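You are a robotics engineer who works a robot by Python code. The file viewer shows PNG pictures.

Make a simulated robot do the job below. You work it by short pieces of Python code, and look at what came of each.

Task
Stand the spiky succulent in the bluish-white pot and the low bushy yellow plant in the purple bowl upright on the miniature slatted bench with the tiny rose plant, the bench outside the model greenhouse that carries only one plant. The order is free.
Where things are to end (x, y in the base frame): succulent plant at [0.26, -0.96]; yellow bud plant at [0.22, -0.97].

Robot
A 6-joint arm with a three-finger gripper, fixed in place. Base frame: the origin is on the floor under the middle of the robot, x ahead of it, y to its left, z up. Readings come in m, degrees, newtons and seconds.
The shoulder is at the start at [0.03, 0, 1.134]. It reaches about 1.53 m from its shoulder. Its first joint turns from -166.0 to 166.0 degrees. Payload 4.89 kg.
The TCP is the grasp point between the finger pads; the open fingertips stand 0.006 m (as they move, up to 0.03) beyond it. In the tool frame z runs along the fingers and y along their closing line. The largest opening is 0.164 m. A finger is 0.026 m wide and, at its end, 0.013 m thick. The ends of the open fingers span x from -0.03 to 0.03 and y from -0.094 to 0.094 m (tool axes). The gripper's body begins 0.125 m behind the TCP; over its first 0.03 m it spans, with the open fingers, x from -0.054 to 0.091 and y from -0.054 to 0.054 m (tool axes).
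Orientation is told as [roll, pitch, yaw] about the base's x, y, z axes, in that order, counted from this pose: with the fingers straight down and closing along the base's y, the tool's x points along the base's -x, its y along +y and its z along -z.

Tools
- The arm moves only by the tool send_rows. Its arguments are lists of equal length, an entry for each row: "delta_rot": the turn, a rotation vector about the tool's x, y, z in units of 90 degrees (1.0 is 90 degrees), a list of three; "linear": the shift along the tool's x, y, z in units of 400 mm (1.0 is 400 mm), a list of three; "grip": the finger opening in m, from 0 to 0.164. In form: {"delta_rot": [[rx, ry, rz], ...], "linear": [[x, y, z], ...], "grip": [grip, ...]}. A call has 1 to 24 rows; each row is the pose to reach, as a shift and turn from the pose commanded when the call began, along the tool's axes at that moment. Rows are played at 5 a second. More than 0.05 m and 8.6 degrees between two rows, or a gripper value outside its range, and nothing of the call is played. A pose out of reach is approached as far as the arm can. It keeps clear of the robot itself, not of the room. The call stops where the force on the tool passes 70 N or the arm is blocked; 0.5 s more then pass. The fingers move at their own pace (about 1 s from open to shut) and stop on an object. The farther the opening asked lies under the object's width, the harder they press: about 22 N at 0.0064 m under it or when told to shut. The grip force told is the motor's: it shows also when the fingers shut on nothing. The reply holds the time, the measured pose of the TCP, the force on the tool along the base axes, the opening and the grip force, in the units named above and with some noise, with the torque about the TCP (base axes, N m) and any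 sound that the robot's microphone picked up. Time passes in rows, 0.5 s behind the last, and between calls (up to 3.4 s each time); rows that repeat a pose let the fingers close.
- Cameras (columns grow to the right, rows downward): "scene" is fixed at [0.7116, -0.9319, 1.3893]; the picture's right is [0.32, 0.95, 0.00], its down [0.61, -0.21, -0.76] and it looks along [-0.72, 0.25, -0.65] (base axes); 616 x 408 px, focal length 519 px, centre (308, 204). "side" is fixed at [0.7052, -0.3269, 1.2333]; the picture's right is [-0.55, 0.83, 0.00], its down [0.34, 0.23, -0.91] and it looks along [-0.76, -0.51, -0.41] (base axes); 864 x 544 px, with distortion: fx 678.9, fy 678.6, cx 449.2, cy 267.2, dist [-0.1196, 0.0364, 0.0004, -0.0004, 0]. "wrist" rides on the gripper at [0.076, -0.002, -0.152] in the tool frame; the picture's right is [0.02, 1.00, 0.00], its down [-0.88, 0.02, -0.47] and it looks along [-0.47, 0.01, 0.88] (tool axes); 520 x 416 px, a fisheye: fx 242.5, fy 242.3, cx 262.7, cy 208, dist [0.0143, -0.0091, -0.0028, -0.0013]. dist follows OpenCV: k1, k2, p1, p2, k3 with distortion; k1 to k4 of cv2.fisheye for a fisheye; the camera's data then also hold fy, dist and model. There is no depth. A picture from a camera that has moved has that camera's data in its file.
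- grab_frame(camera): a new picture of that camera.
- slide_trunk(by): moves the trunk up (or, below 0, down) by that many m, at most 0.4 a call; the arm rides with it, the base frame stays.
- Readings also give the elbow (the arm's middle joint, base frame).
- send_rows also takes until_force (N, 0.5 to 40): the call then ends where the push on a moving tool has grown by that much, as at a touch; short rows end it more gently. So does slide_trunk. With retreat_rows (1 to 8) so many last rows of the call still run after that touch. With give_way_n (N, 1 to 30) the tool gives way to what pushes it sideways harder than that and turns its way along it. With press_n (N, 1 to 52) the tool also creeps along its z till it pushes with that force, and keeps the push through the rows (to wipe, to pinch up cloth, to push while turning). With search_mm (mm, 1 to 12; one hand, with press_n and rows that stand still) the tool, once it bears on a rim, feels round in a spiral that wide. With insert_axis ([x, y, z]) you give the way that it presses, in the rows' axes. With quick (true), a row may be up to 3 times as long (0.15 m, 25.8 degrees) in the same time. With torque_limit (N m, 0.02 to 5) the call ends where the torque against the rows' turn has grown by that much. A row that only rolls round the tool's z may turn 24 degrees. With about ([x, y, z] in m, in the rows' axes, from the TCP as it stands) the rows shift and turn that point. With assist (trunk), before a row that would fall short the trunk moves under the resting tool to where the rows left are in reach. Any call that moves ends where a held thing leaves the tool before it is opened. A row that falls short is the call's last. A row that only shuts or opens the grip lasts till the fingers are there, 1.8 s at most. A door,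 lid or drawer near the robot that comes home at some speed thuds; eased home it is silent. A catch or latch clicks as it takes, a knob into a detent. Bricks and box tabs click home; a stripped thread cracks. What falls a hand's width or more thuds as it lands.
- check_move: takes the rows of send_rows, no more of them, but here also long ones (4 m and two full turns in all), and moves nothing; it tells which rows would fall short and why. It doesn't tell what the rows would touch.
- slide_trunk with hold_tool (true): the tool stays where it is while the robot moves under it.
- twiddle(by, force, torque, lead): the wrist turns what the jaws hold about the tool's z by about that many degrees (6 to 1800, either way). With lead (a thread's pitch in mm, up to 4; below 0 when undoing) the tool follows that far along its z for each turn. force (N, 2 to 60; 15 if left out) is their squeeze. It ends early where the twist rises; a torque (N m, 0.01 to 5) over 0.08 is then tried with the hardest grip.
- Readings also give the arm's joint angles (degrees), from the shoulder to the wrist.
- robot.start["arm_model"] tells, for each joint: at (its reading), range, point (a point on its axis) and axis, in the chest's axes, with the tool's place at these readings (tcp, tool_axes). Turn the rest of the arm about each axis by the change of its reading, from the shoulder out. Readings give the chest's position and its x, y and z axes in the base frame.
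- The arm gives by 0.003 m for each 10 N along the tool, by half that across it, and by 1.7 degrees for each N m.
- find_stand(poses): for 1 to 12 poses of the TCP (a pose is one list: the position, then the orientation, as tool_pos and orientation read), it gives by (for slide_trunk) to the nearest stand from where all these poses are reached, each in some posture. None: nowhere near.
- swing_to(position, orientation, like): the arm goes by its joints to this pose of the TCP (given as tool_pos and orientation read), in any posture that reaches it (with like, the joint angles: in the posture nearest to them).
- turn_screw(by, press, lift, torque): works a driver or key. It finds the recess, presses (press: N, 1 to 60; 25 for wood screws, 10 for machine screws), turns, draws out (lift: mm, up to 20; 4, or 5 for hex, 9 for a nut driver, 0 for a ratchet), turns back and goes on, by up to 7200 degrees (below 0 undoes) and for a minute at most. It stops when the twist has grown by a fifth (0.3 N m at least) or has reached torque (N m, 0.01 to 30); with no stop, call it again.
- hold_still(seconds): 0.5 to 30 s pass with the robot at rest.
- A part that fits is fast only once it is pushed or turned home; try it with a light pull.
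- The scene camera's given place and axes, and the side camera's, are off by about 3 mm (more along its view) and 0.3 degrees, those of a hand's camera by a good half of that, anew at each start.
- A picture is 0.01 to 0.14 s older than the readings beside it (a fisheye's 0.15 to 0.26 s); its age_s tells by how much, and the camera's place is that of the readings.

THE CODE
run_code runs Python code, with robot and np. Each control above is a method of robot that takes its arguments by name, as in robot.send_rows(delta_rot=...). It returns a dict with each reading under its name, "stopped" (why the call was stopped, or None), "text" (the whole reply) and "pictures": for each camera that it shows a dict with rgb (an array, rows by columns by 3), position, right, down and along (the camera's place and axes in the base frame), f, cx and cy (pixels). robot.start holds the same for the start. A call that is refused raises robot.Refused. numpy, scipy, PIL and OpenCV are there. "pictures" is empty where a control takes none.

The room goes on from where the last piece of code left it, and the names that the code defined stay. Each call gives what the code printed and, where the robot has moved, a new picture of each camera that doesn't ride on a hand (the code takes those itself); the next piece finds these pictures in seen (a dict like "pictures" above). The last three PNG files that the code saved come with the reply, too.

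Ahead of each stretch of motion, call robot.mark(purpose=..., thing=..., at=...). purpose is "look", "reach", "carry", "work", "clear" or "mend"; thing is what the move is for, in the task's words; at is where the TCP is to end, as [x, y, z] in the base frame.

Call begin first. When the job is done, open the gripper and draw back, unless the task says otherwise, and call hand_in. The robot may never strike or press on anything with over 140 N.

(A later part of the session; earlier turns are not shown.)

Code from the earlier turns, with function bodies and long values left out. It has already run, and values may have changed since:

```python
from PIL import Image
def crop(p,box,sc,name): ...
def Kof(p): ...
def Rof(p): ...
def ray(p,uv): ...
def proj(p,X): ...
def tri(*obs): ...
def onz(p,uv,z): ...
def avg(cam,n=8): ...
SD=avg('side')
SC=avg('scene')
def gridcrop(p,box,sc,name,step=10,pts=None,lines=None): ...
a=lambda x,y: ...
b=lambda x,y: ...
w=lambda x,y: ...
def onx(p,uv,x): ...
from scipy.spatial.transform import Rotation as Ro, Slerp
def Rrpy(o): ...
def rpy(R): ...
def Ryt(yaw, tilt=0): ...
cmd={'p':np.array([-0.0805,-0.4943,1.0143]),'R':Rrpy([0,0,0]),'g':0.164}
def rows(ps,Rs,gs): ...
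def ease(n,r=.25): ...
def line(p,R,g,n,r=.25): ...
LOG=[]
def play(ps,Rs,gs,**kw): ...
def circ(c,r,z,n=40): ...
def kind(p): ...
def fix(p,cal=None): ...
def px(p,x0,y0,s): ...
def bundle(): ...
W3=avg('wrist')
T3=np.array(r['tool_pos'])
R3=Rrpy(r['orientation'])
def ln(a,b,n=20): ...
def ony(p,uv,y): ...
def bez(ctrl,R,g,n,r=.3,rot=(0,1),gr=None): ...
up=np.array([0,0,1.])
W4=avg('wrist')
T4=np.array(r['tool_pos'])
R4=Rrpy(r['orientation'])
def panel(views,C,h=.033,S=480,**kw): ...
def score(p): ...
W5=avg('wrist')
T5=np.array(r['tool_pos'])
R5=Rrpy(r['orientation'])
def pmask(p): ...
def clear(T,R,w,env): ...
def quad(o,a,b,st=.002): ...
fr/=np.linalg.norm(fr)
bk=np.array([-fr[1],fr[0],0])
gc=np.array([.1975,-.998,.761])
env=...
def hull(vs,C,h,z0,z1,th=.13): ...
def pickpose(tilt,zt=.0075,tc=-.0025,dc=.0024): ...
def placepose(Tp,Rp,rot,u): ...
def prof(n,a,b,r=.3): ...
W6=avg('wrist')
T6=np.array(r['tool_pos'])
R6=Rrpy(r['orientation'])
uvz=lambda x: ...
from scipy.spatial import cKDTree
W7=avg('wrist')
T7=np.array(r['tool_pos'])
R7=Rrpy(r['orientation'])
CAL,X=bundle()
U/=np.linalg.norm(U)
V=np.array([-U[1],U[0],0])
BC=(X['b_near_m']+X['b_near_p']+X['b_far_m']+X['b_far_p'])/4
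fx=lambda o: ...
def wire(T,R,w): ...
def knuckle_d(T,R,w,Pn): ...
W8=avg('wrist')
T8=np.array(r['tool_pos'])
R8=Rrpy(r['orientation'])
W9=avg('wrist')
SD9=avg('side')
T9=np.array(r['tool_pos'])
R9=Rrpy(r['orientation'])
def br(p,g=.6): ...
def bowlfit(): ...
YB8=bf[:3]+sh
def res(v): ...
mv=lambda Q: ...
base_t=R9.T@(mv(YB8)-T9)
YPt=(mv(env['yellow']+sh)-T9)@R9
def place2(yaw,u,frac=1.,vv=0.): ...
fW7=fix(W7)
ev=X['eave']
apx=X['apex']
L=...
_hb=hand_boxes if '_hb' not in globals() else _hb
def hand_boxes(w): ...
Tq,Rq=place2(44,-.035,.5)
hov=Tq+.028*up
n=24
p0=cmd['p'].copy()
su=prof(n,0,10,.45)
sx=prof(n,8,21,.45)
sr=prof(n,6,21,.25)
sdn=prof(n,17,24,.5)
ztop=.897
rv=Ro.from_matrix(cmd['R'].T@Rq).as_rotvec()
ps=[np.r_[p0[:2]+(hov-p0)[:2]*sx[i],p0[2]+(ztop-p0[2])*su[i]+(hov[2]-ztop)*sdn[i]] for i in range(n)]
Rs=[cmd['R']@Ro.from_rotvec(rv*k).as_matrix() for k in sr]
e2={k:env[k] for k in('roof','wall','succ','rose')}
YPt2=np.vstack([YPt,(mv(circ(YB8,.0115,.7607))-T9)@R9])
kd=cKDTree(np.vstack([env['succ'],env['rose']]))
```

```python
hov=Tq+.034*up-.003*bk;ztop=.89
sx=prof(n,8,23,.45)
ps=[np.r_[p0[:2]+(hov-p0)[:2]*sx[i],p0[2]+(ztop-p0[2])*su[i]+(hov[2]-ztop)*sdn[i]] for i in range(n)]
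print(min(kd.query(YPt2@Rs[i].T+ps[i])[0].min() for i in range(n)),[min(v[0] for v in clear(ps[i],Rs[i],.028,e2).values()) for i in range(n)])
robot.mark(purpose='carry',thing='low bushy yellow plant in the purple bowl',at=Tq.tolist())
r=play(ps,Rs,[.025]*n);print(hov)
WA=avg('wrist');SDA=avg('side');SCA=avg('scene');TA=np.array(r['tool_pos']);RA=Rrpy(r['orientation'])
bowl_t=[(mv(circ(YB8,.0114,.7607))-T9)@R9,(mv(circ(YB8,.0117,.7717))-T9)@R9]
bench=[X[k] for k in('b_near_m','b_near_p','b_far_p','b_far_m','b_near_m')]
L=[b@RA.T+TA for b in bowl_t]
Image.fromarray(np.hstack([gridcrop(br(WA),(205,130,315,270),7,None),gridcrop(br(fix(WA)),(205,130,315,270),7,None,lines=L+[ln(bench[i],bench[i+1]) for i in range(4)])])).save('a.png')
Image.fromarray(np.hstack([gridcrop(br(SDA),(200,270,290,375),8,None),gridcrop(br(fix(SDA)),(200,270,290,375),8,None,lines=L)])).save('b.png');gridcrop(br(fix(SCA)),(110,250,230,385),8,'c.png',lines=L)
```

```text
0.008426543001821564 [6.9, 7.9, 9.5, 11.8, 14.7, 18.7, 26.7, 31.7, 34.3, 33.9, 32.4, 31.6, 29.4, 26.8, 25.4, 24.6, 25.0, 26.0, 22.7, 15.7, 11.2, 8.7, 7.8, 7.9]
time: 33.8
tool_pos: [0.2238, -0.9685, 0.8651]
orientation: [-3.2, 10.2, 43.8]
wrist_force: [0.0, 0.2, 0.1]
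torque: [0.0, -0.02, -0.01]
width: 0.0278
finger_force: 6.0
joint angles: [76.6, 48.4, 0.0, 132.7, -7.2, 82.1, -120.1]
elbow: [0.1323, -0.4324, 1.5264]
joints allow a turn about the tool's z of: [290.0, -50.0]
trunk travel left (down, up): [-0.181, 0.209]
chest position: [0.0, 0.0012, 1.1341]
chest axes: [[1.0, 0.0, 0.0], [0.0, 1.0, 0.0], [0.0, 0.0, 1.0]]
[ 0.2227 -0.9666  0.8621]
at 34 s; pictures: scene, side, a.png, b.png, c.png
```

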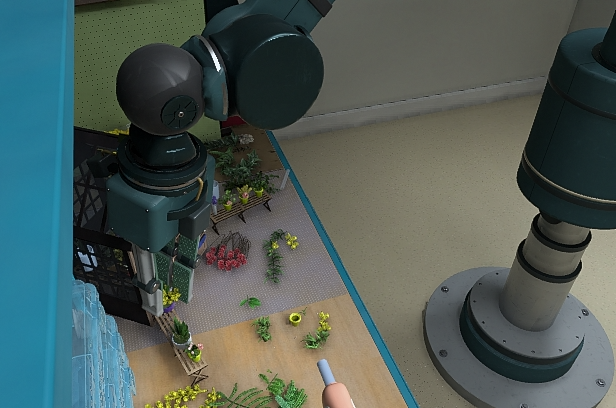

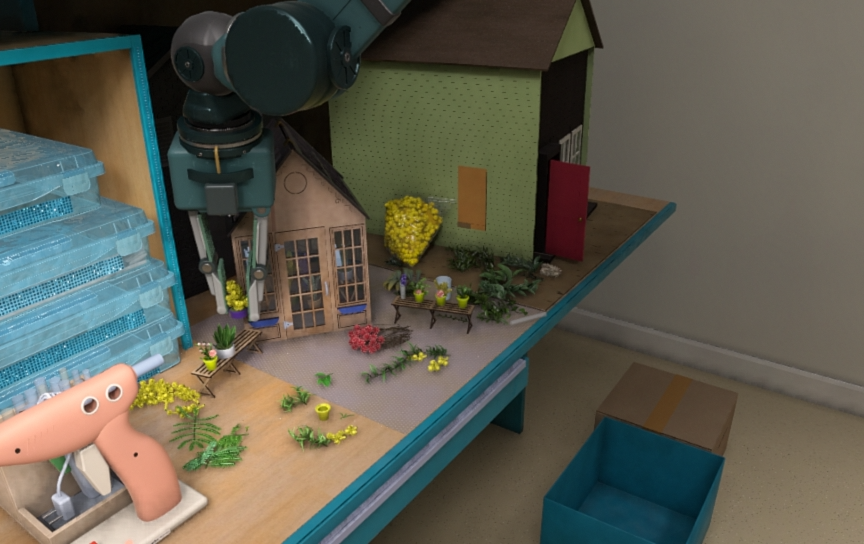

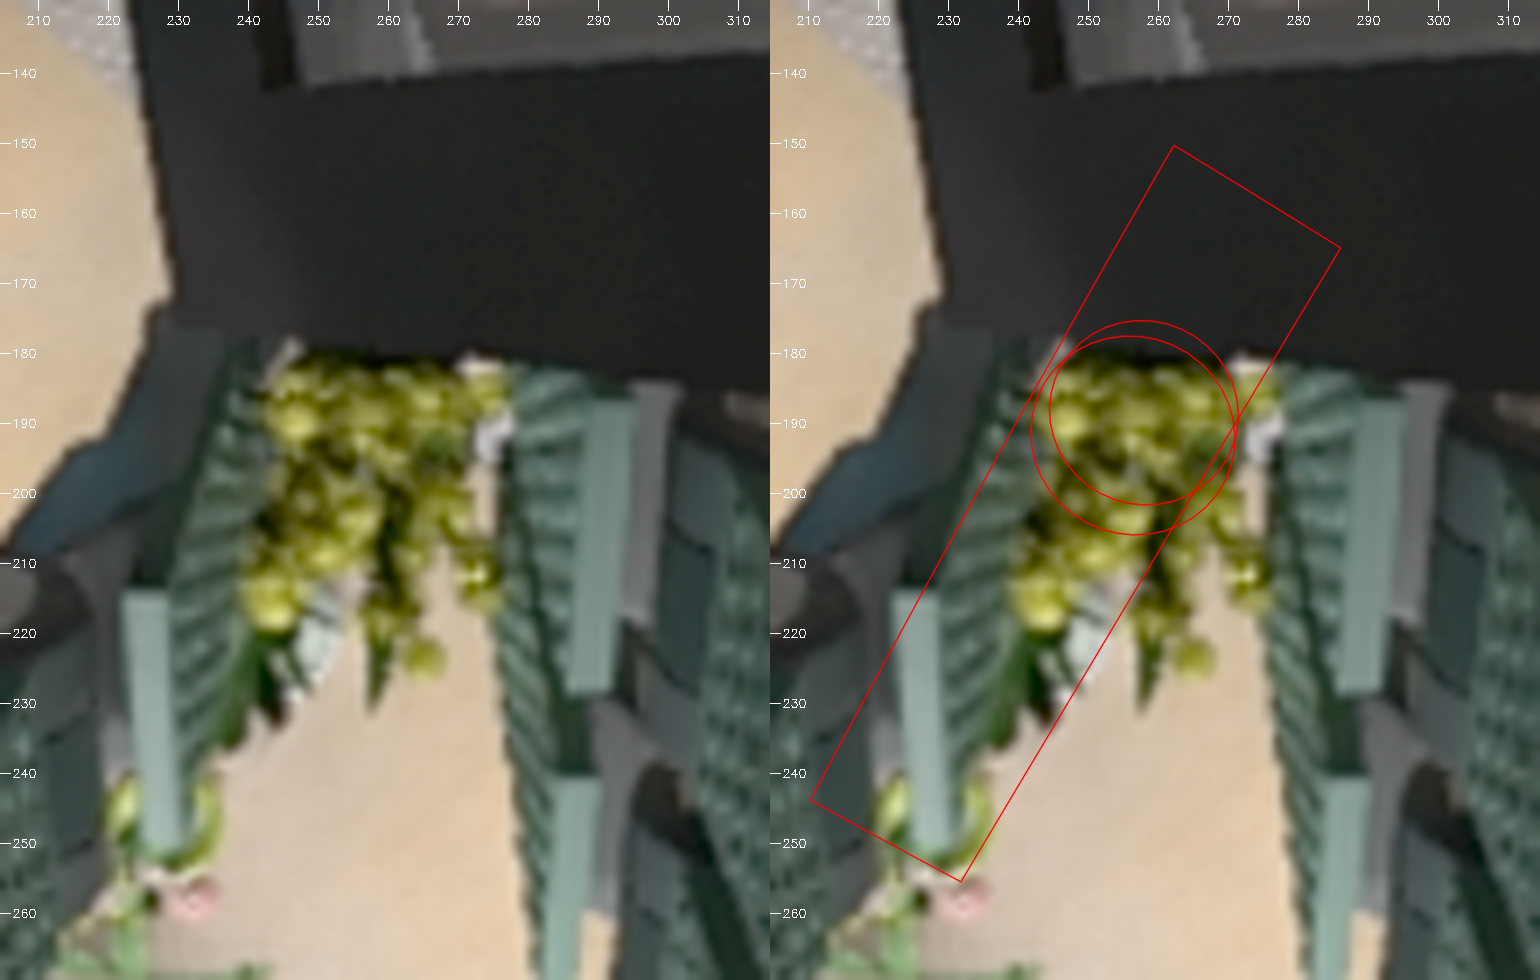

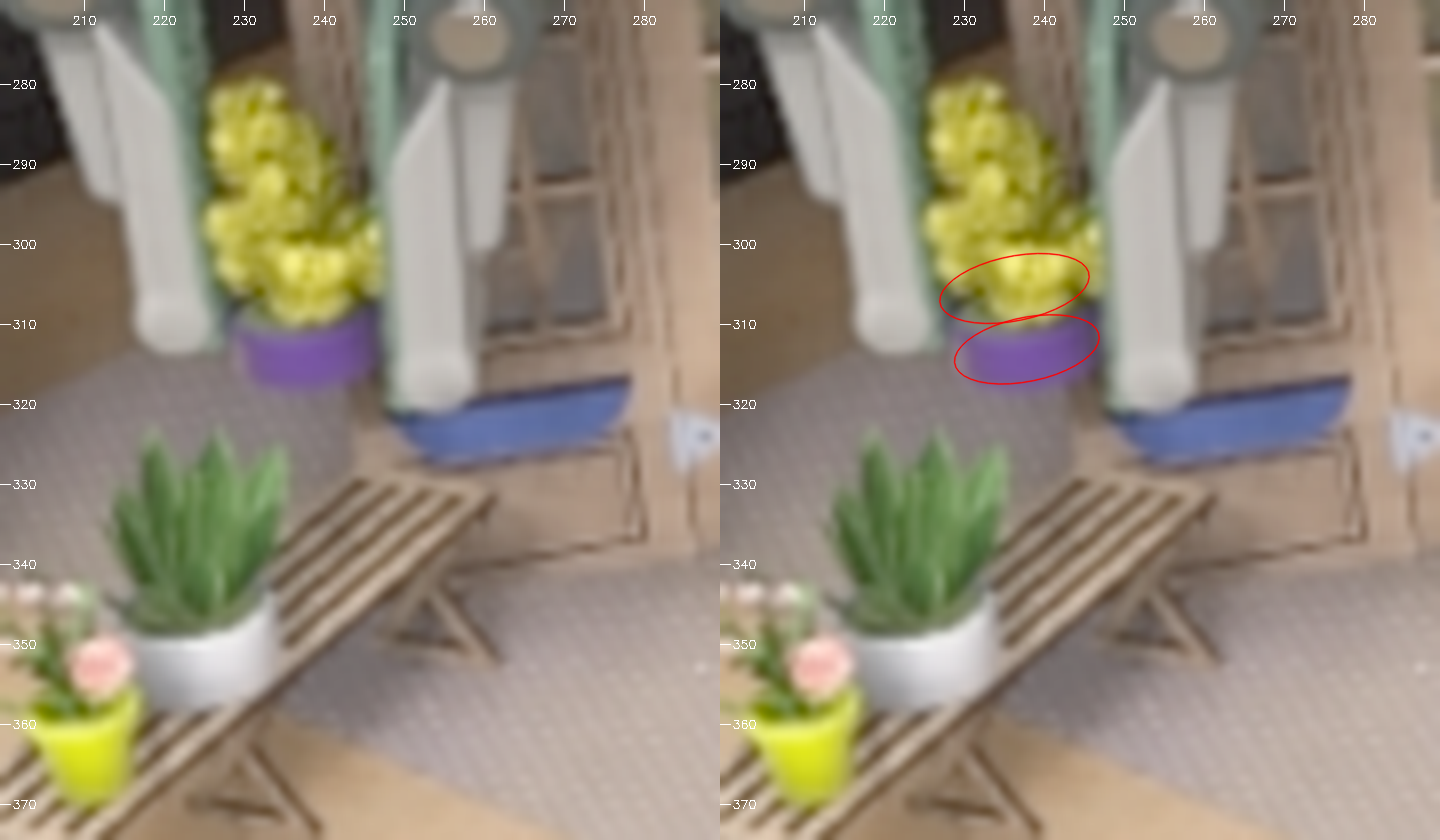

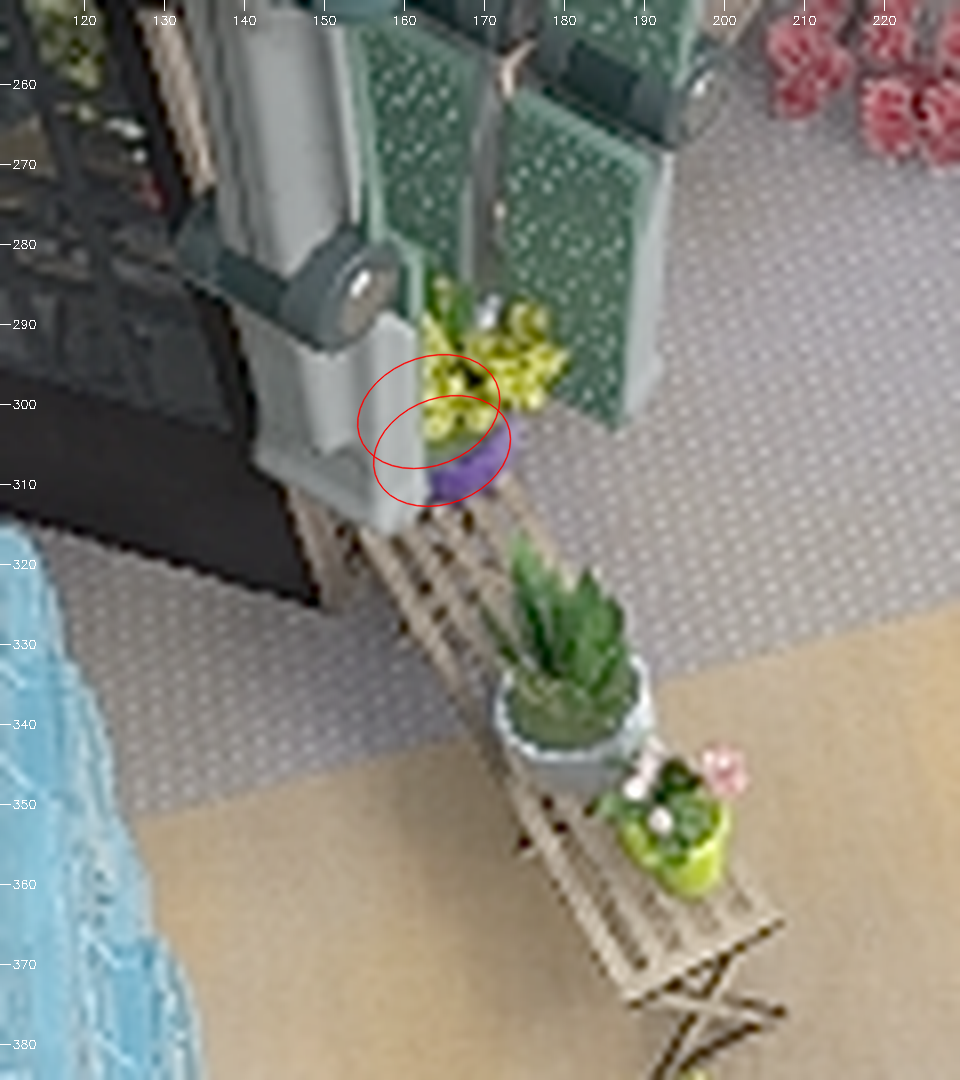

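```python
pairs=[(W3,T3,R3),(W5,T5,R5),(W6,T6,R6),(W9,T9,R9),(W8,T8,R8),(W7,T7,R7),(W4,T4,R4),(WA,TA,RA)]
for W_,T_,R_ in pairs: print(R_.T@(W_['position']-T_), Ro.from_matrix(R_.T@Rof(W_).T).as_rotvec(degrees=True))
ct=np.mean([R_.T@(W_['position']-T_) for W_,T_,R_ in pairs[:4]],0);cR=Ro.from_matrix([R_.T@Rof(W_).T for W_,T_,R_ in pairs[:4]]).mean().as_matrix()
def pose_from(W_):
    R=Rof(W_).T@cR.T;return W_['position']-R@ct,R
Tn,Rn=pose_from(WA);print(Tn,rpy(Rn))
print('rose',proj(fix(WA),X['rose']),'base',proj(fix(WA),Tn+Rn@base_t),proj(fix(W9),T9+R9@base_t))
b=Tn+Rn@base_t;print('base',b,(b-BC)@U,(b-BC)@V)
wa=px(fix(WA),205,130,7);sa_=px(fix(SDA),200,270,8);ca=px(fix(SCA),110,250,8)
x,e=tri(sa_(389,413),ca(619,432));print('dbl corner seen',x,'model',Tn+Rn@[-.03,.0139,.028],e)
x,e=tri(sa_(313,345),ca(443,450));print('bowl base seen',x,e,(x-BC)@U,(x-BC)@V)
gridcrop(br(fix(WA)),(0,0,520,416),2,'a.png',20,lines=[ln(ev+.002*up,ev+.6*(apx-ev)+.004*up)]+[ln(bench[i],bench[i+1]) for i in range(4)])
```

```text
[ 0.0763 -0.0015 -0.154 ] [-22.3246 -21.8985  86.9671]
[ 0.0753 -0.0022 -0.1509] [-22.2373 -21.7273  86.7314]
[ 0.0749 -0.0008 -0.1526] [-22.34   -21.8983  86.7805]
[ 0.0777 -0.0014 -0.1523] [-22.3794 -21.8437  86.7927]
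[ 0.0775 -0.0011 -0.1528] [-22.2369 -21.9569  87.0108]
[ 0.0782 -0.0014 -0.151 ] [-22.17   -21.903   86.9023]
[ 0.0765 -0.0026 -0.1538] [-22.2432 -21.7945  86.7651]
[ 0.0766  0.0001 -0.1517] [-22.3759 -21.8404  86.8703]
[ 0.2223 -0.9677  0.8643] [-3.1588 10.1673 43.755 ]
rose [[233.0451 257.4918]] base [[259.8113 187.8003]] [[259.5784 189.482 ]]
base [ 0.2226 -0.9694  0.8292] -0.033373348516776986 0.0006547469734297443
dbl corner seen [ 0.2317 -0.9413  0.831 ] model [ 0.2314 -0.9419  0.8308] [np.float64(0.6), np.float64(0.6)]
bowl base seen [ 0.2235 -0.97    0.8298] [np.float64(0.5), np.float64(0.5)] -0.03268004355411035 -0.00010713672208328062
at 34 s; pictures: a.png
```

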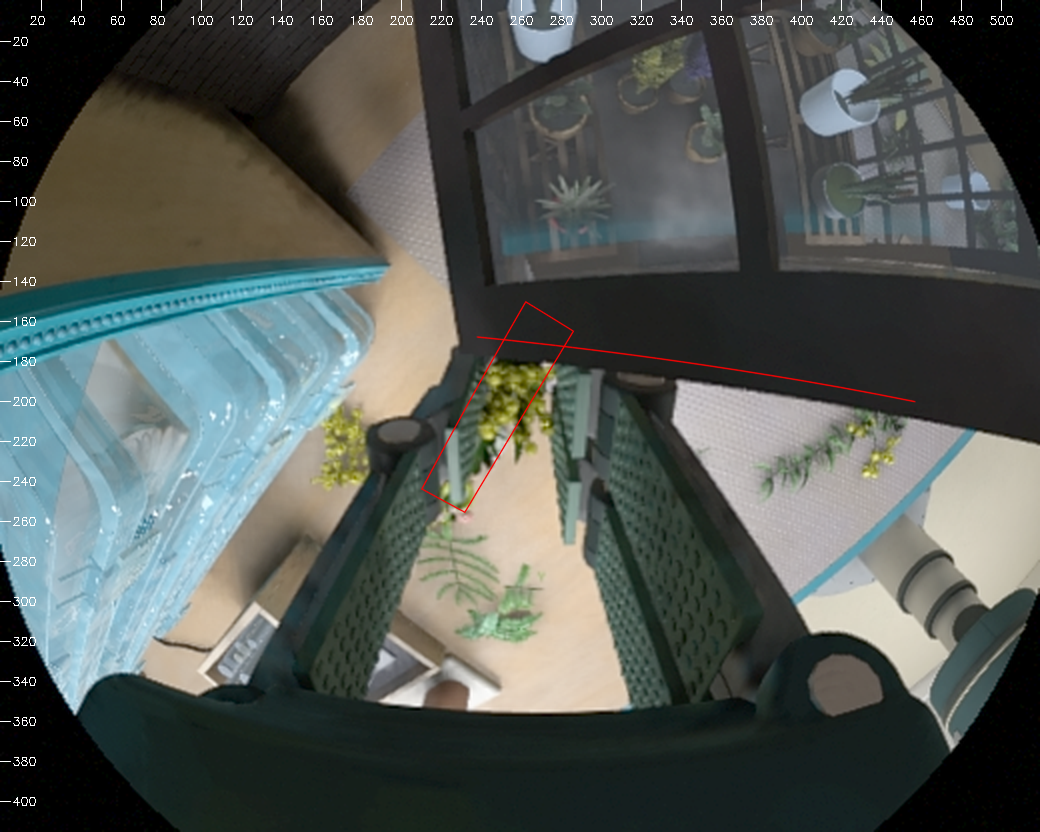

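```python
cmd['p']=Tn.copy();p0=Tn.copy()
dz=[.002,.006,.011,.016,.021,.026,.030,.0325,.034,.035,.0357,.0364,.037,.0376,.0382,.0388,.0394]
ps=[p0-.002*U*min(1,(i+1)/3)-z*up for i,z in enumerate(dz)]
print(clear(ps[11],Rn,.04,{k:env[k] for k in('roof','wall','succ','bench','boxes')}))
r=play(ps,[cmd['R']]*len(ps),[.025]*len(ps),until_force=2)
WB=avg('wrist');SDB=avg('side');SCB=avg('scene');TB=np.array(r['tool_pos']);RB=Rrpy(r['orientation']);print(pose_from(WB)[0])
gridcrop(br(WB),(0,0,520,416),2,'a.png',20)
gridcrop(br(SDB,.8),(185,280,295,385),9,'b.png');gridcrop(br(SCB,.8),(120,270,230,390),8,'c.png')
```

```text
{'roof': (11.2, 'cam'), 'wall': (5.4, 'dbl_tip'), 'succ': (11.9, 'sgl_tip'), 'bench': (4.6, 'sgl_tip'), 'boxes': (23.5, 'body')}
time: 36.5
tool_pos: [0.2207, -0.9678, 0.8294]
orientation: [-3.2, 10.2, 43.8]
wrist_force: [-0.2, -0.2, 0.1]
torque: [-0.01, 0.0, -0.02]
width: 0.0278
finger_force: 5.7
joint angles: [76.7, 50.7, 0.0, 135.2, -7.2, 82.1, -120.3]
elbow: [0.1368, -0.4482, 1.5076]
joints allow a turn about the tool's z of: [290.0, -50.0]
trunk travel left (down, up): [-0.181, 0.209]
chest position: [0.0, 0.0012, 1.1341]
chest axes: [[1.0, 0.0, 0.0], [0.0, 1.0, 0.0], [0.0, 0.0, 1.0]]
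stopped in row 11: the force on the tool changed by as much as was asked; the commanded pose now lies on the row's line, as far along as the tool got
[ 0.2209 -0.968   0.831 ]
at 37 s; pictures: scene, side, a.png, b.png, c.png
```

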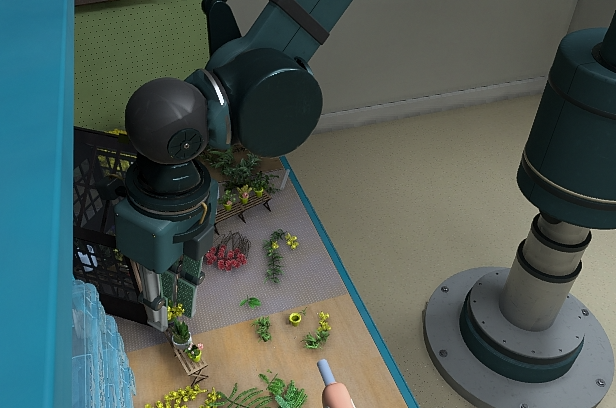

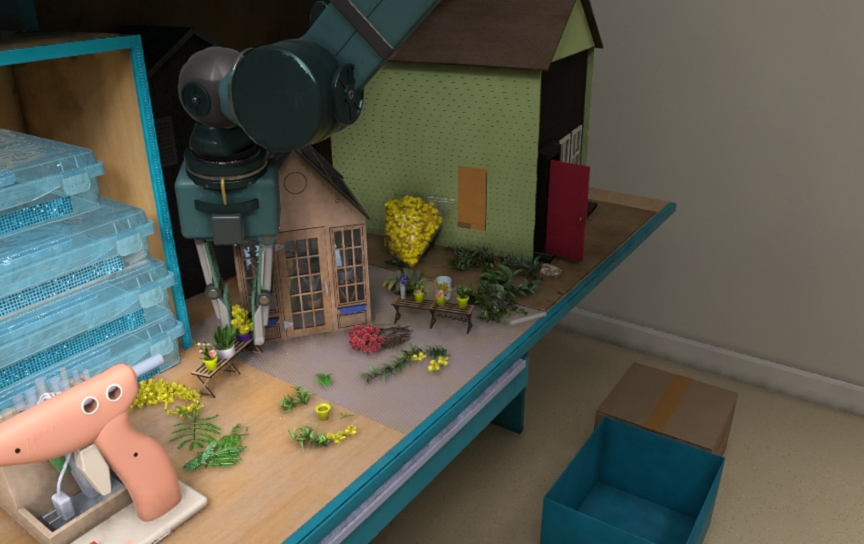

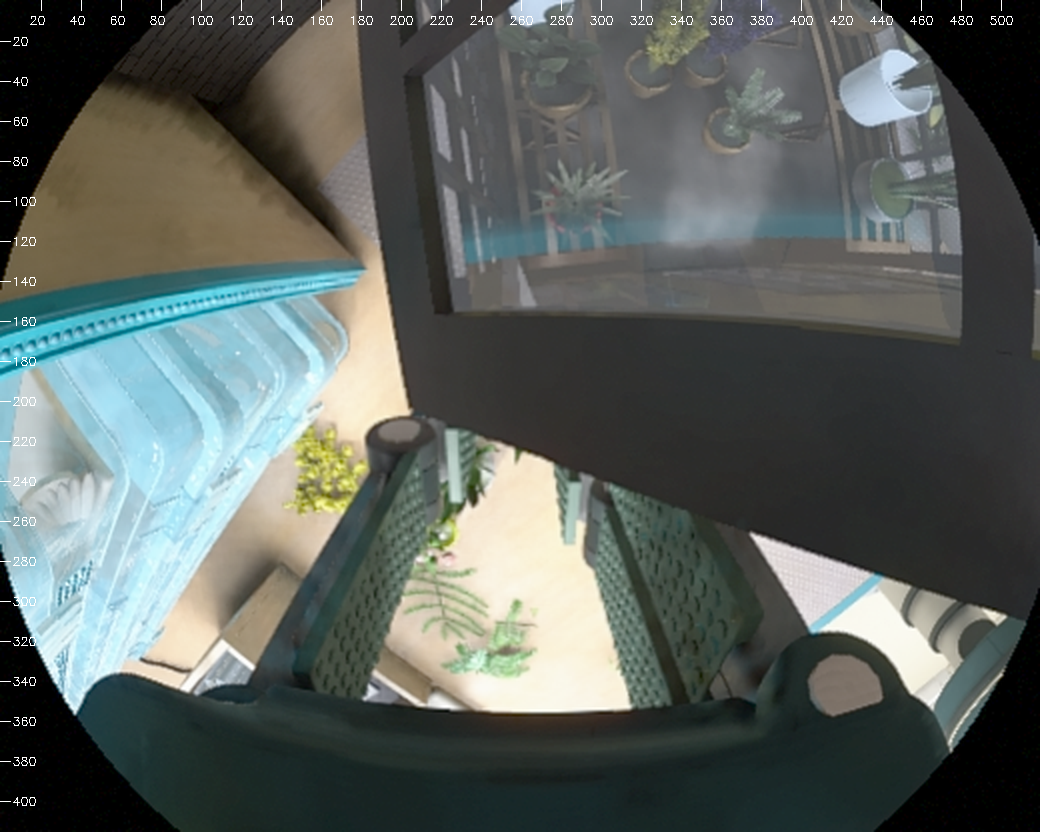

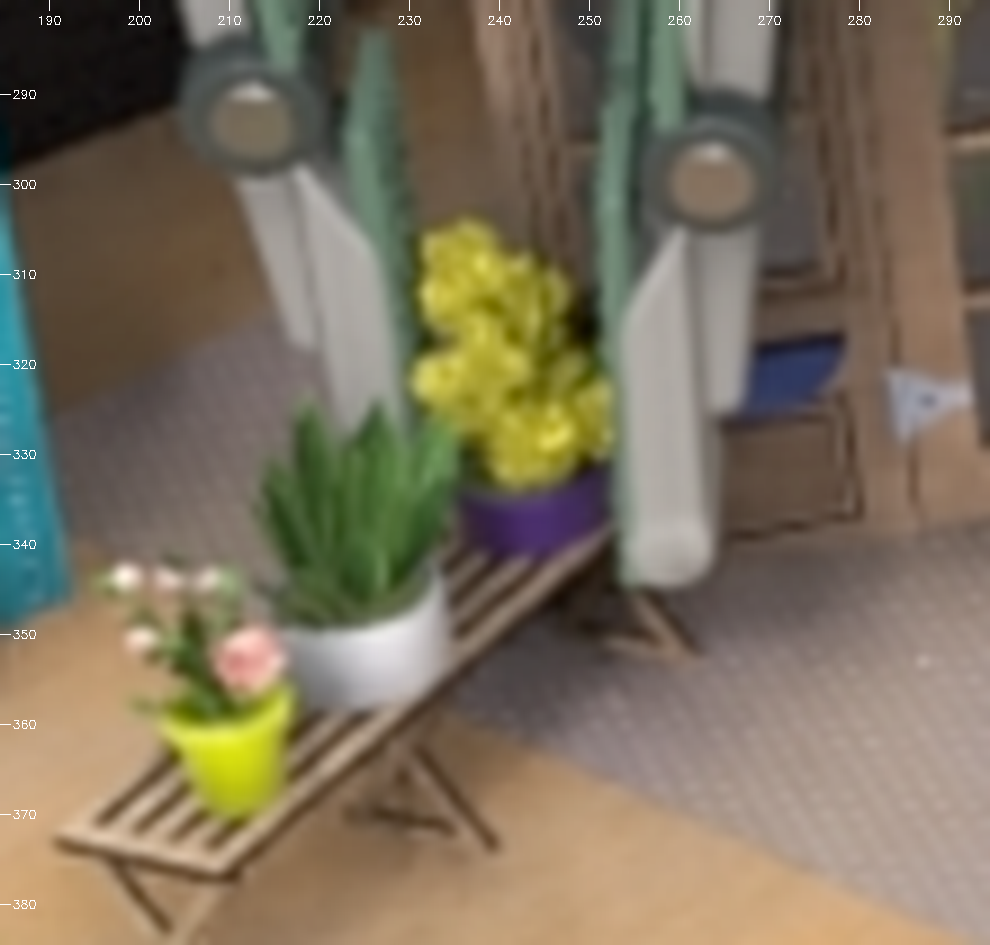

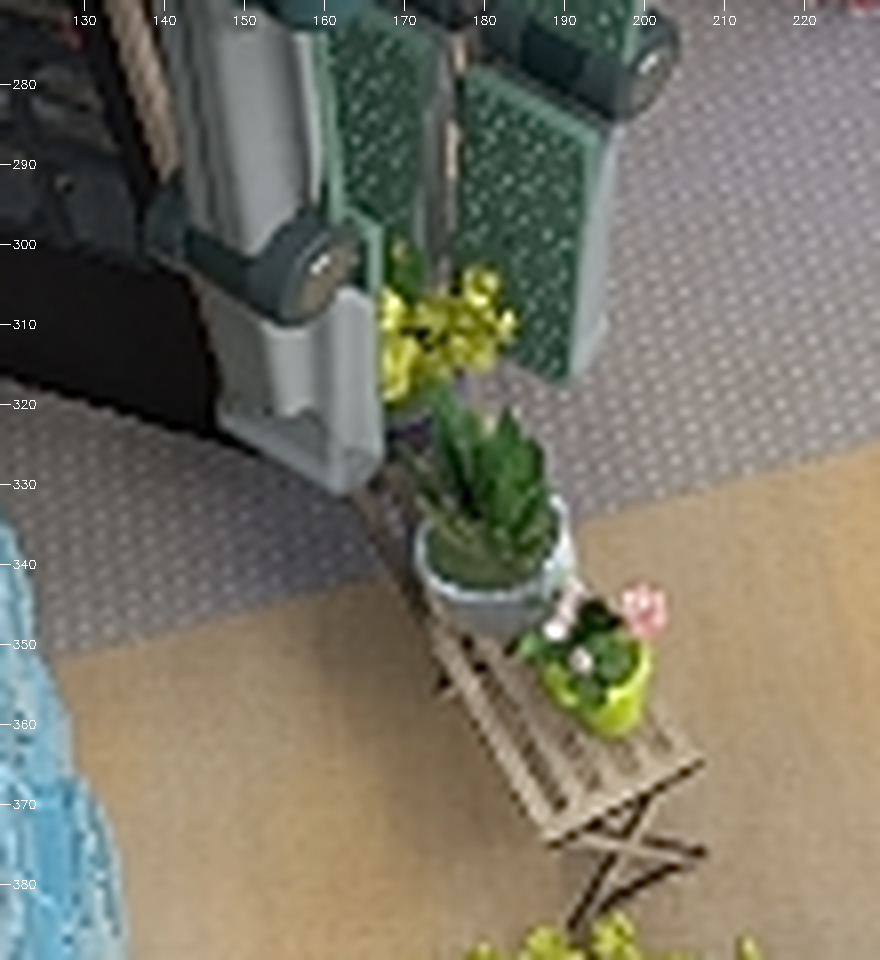

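```python
p0=cmd['p'].copy();e44=np.array([np.cos(np.radians(44)),np.sin(np.radians(44)),0]);end=np.array([.26,-.86,.98])
n=17;su=prof(n,0,17,.35);sx=prof(n,7,17,.5);sd_=prof(n,1,8,.4)
ps=[p0+.005*e44*sd_[i]+np.r_[(end-p0-.005*e44)[:2]*sx[i],(end-p0)[2]*su[i]] for i in range(n)]
e3=dict(e2);Tf,Rf=place2(44,-.035,1);e3['yellow']=YPt@Rf.T+Tf
for i in range(0,11): print(ps[i],{k:v[0] for k,v in clear(ps[i],cmd['R'],.041,e3).items()})
robot.mark(purpose='clear',thing='low bushy yellow plant in the purple bowl',at=end.tolist())
r=play([p0]*4+ps,[cmd['R']]*(n+4),[.030,.035,.041,.041]+[.041]*n)
WC=avg('wrist');SDC=avg('side');SCC=avg('scene')
gridcrop(WC,(0,0,520,416),2,'a.png',20)
Image.fromarray(np.hstack([gridcrop(SD,(180,290,280,410),7,None),gridcrop(SDC,(180,290,280,410),7,None)])).save('b.png');Image.fromarray(np.hstack([gridcrop(SC,(135,280,235,395),7,None),gridcrop(SCC,(135,280,235,395),7,None)])).save('c.png')
```

```text
[ 0.2207 -0.9678  0.8305] {'roof': 12.8, 'wall': 6.3, 'succ': 12.1, 'rose': 47.1, 'boxes': 23.6, 'yellow': 5.6}
[ 0.2209 -0.9677  0.834 ] {'roof': 15.0, 'wall': 6.4, 'succ': 12.6, 'rose': 47.5, 'boxes': 23.6, 'yellow': 5.4}
[ 0.2213 -0.9672  0.8397] {'roof': 18.0, 'wall': 7.0, 'succ': 13.1, 'rose': 47.9, 'boxes': 23.7, 'yellow': 5.1}
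[ 0.2221 -0.9665  0.8477] {'roof': 19.8, 'wall': 8.1, 'succ': 13.6, 'rose': 48.2, 'boxes': 25.1, 'yellow': 4.7}
[ 0.2229 -0.9657  0.858 ] {'roof': 22.0, 'wall': 9.3, 'succ': 14.6, 'rose': 48.8, 'boxes': 25.2, 'yellow': 8.6}
[ 0.2237 -0.9649  0.8706] {'roof': 24.2, 'wall': 10.3, 'succ': 20.3, 'rose': 51.4, 'boxes': 25.4, 'yellow': 10.4}
[ 0.2241 -0.9645  0.8843] {'roof': 24.4, 'wall': 11.0, 'succ': 30.6, 'rose': 56.4, 'boxes': 25.4, 'yellow': 17.2}
[ 0.225  -0.9622  0.8979] {'roof': 21.8, 'wall': 13.2, 'succ': 40.2, 'rose': 62.3, 'boxes': 26.9, 'yellow': 28.5}
[ 0.2272 -0.956   0.9115] {'roof': 24.8, 'wall': 19.5, 'succ': 49.7, 'rose': 68.2, 'boxes': 31.7, 'yellow': 41.4}
[ 0.2307 -0.9455  0.9251] {'roof': 33.0, 'wall': 29.9, 'succ': 60.7, 'rose': 74.8, 'boxes': 40.8, 'yellow': 55.8}
[ 0.2357 -0.9309  0.9388] {'roof': 45.6, 'wall': 44.5, 'succ': 74.3, 'rose': 83.1, 'boxes': 55.2, 'yellow': 71.5}
time: 41.3
tool_pos: [0.2597, -0.8623, 0.9796]
orientation: [-3.3, 10.2, 43.8]
wrist_force: [0.1, -0.4, 0.1]
torque: [0.0, 0.03, 0.01]
width: 0.0407
finger_force: 0.1
joint angles: [72.5, 34.2, 0.0, 130.1, -7.8, 82.6, -116.0]
elbow: [0.1292, -0.3146, 1.6257]
joints allow a turn about the tool's z of: [280.0, -50.0]
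trunk travel left (down, up): [-0.181, 0.209]
chest position: [0.0001, 0.0012, 1.1341]
chest axes: [[1.0, 0.0, -0.0001], [0.0, 1.0, 0.0], [0.0001, 0.0, 1.0]]
at 41 s; pictures: scene, side, a.png, b.png, c.png
```

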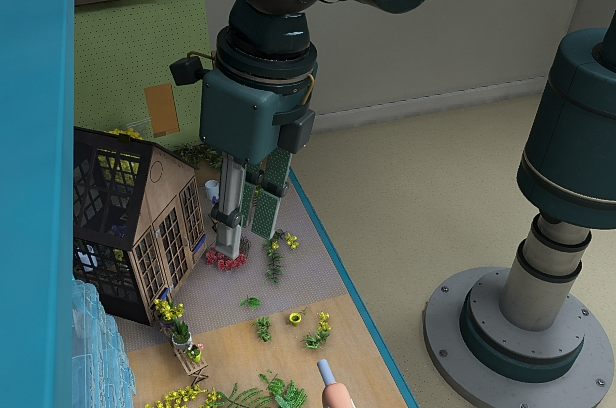

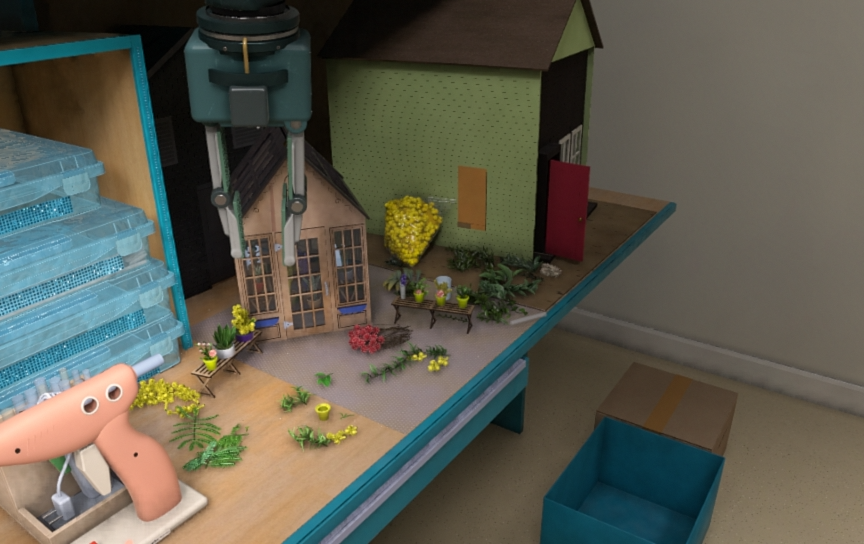

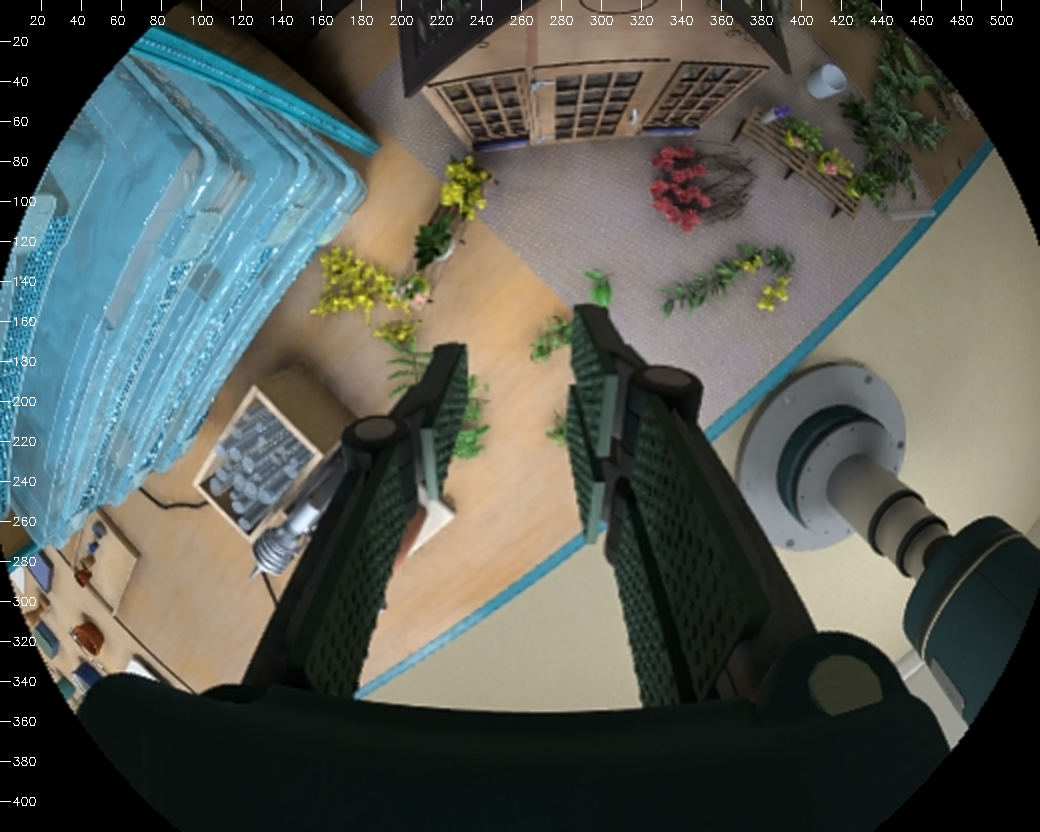

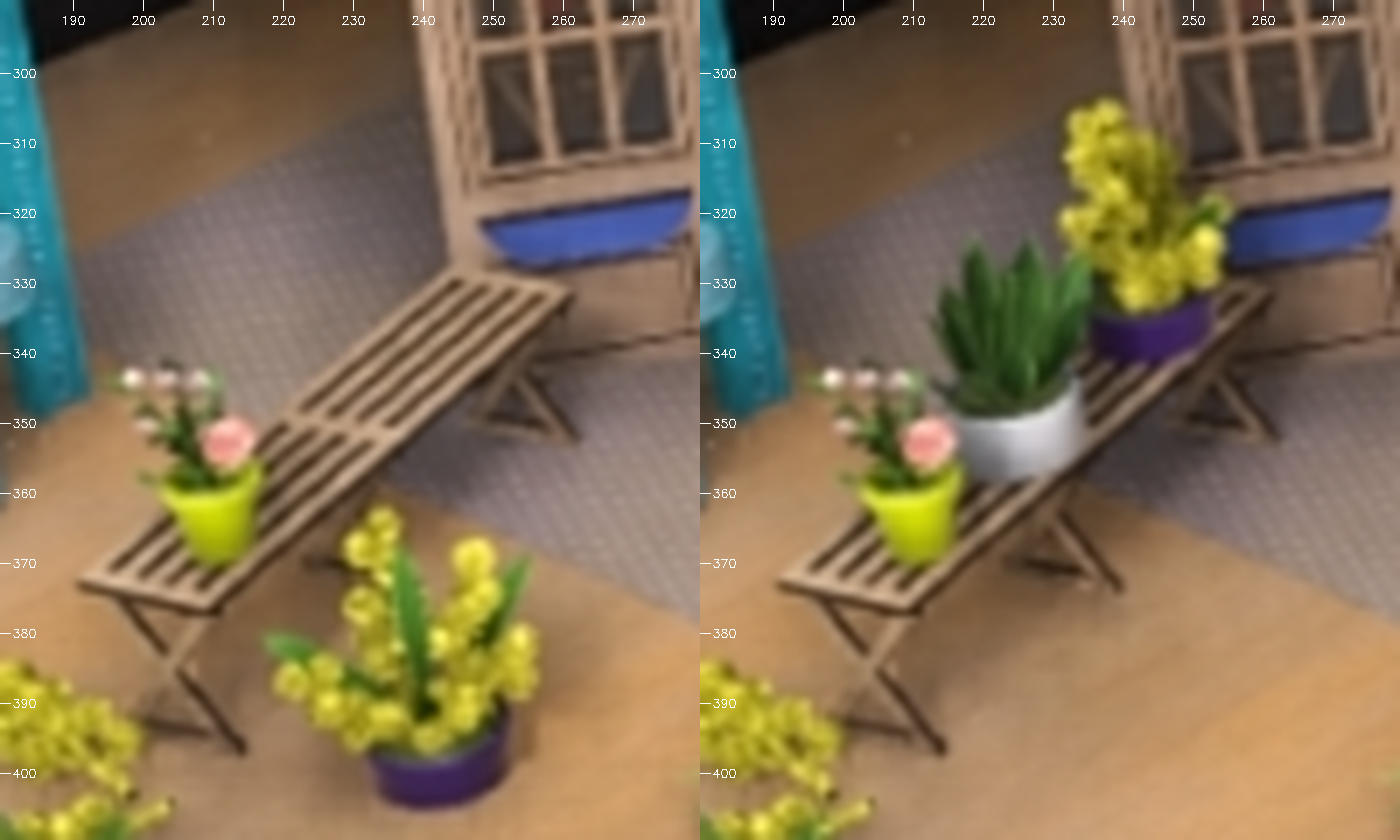

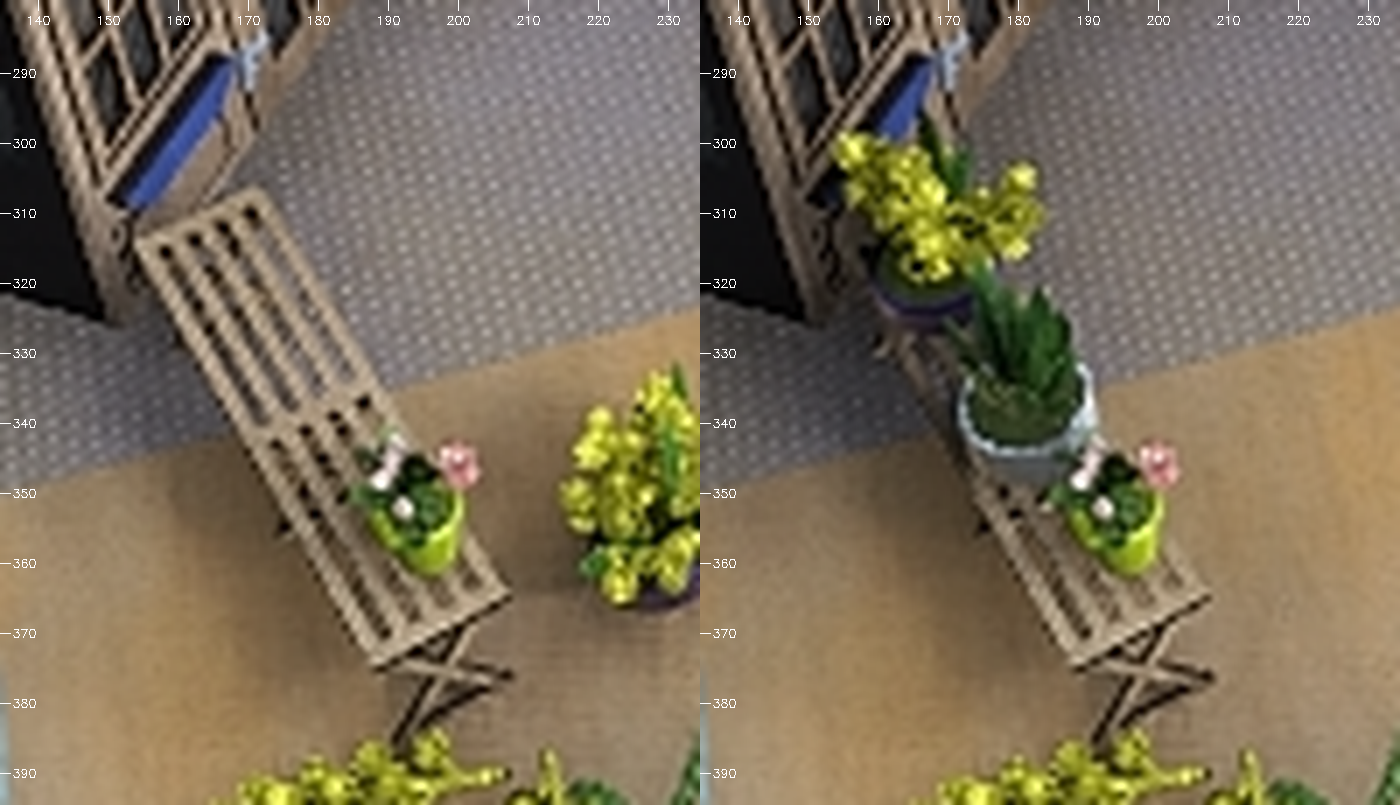

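```python
s_=px(fix(SDC),180,290,7);c_=px(fix(SCC),135,280,7)
yb,e=tri(s_(449,298),c_(231,262));print('yellow rim',yb,e,(yb-BC)@V)
sp,e=tri(s_(313,386),c_(327,405));print('succulent rim',sp,e,(sp-BC)@V)
L=[circ(yb,.0114,.793),circ(yb,.0117,.804),circ(sp,.0115,.793),circ(sp,.0127,.8055)]
Image.fromarray(np.hstack([gridcrop(fix(SDC),(195,290,275,380),8,None,lines=L),gridcrop(fix(SCC),(140,285,220,375),8,None,lines=L)])).save('a.png')
def df(a,b):
    a=a['rgb'].astype(float);b=b['rgb'].astype(float);b*=np.median((a+5)/(b+5));return np.clip(np.abs(a-b)*3,0,255).astype(np.uint8)
Image.fromarray(df(SD,SDC)).save('b.png');Image.fromarray(df(SC,SCC)).save('c.png')
print([k for r_ in LOG for k in r_ if 'sound' in k])
```

```text
yellow rim [ 0.2189 -0.9711  0.7994] [np.float64(0.0), np.float64(0.0)] 9.587045161372988e-05
succulent rim [ 0.2621 -0.9574  0.805 ] [np.float64(1.2), np.float64(1.2)] 0.0012957471448848373
[]
at 41 s; pictures: a.png, b.png, c.png
```

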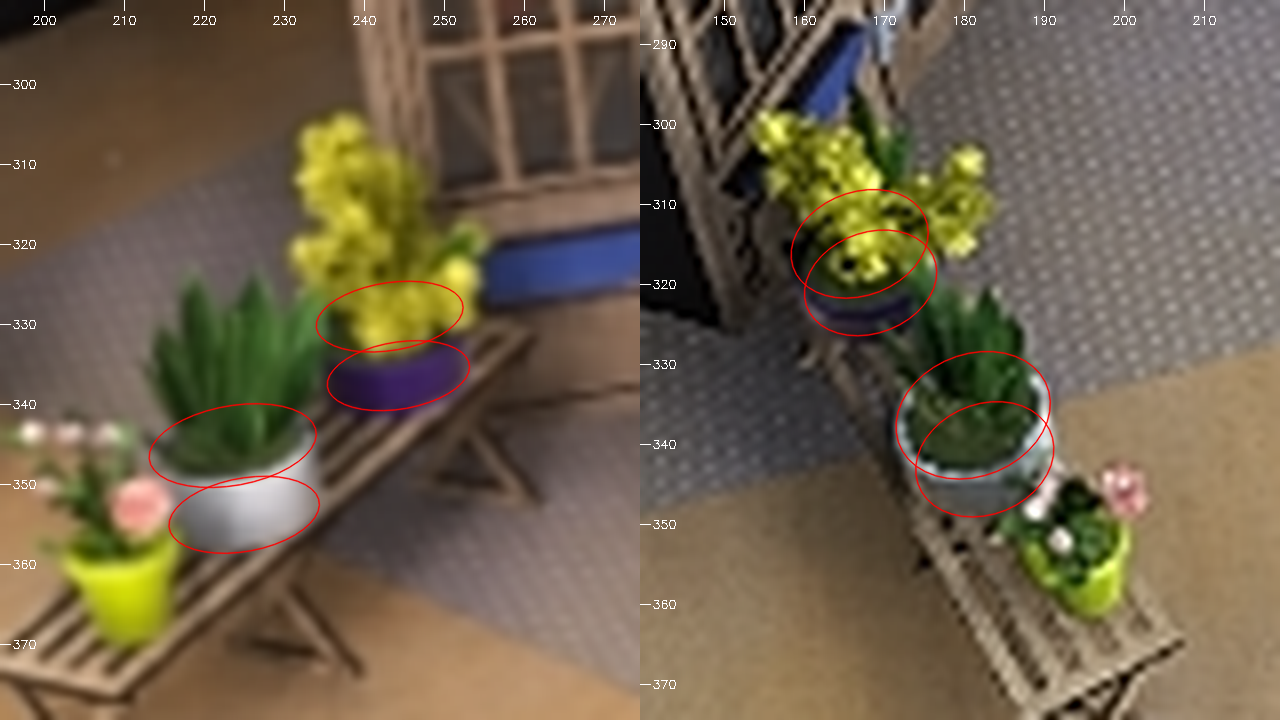

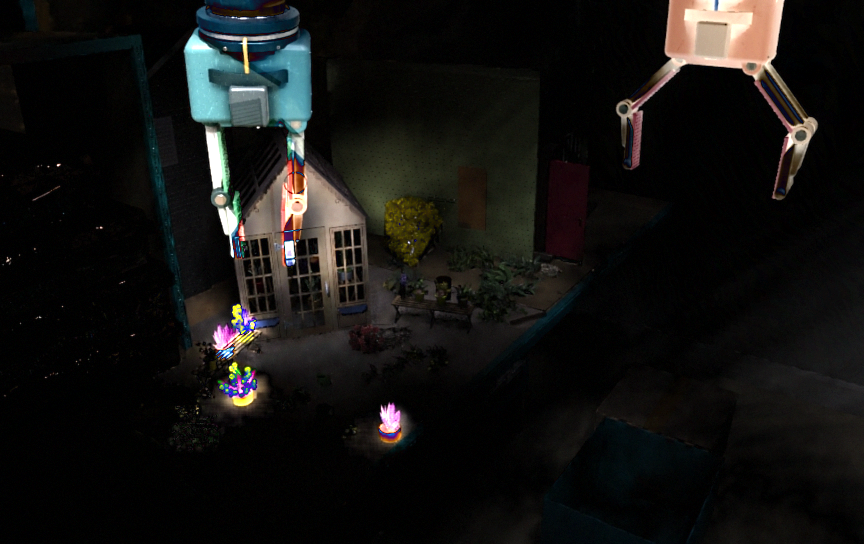

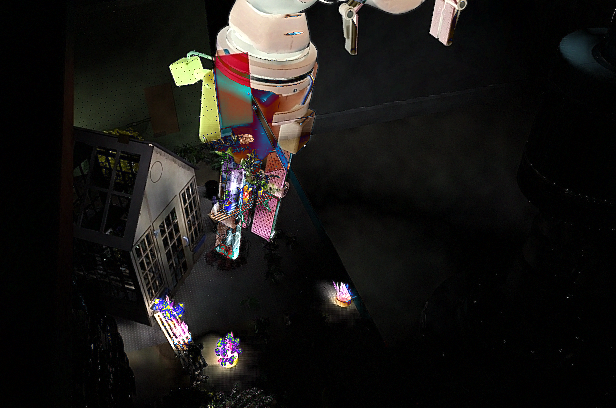

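Request:
hand_in()

```text
Handed in.
```

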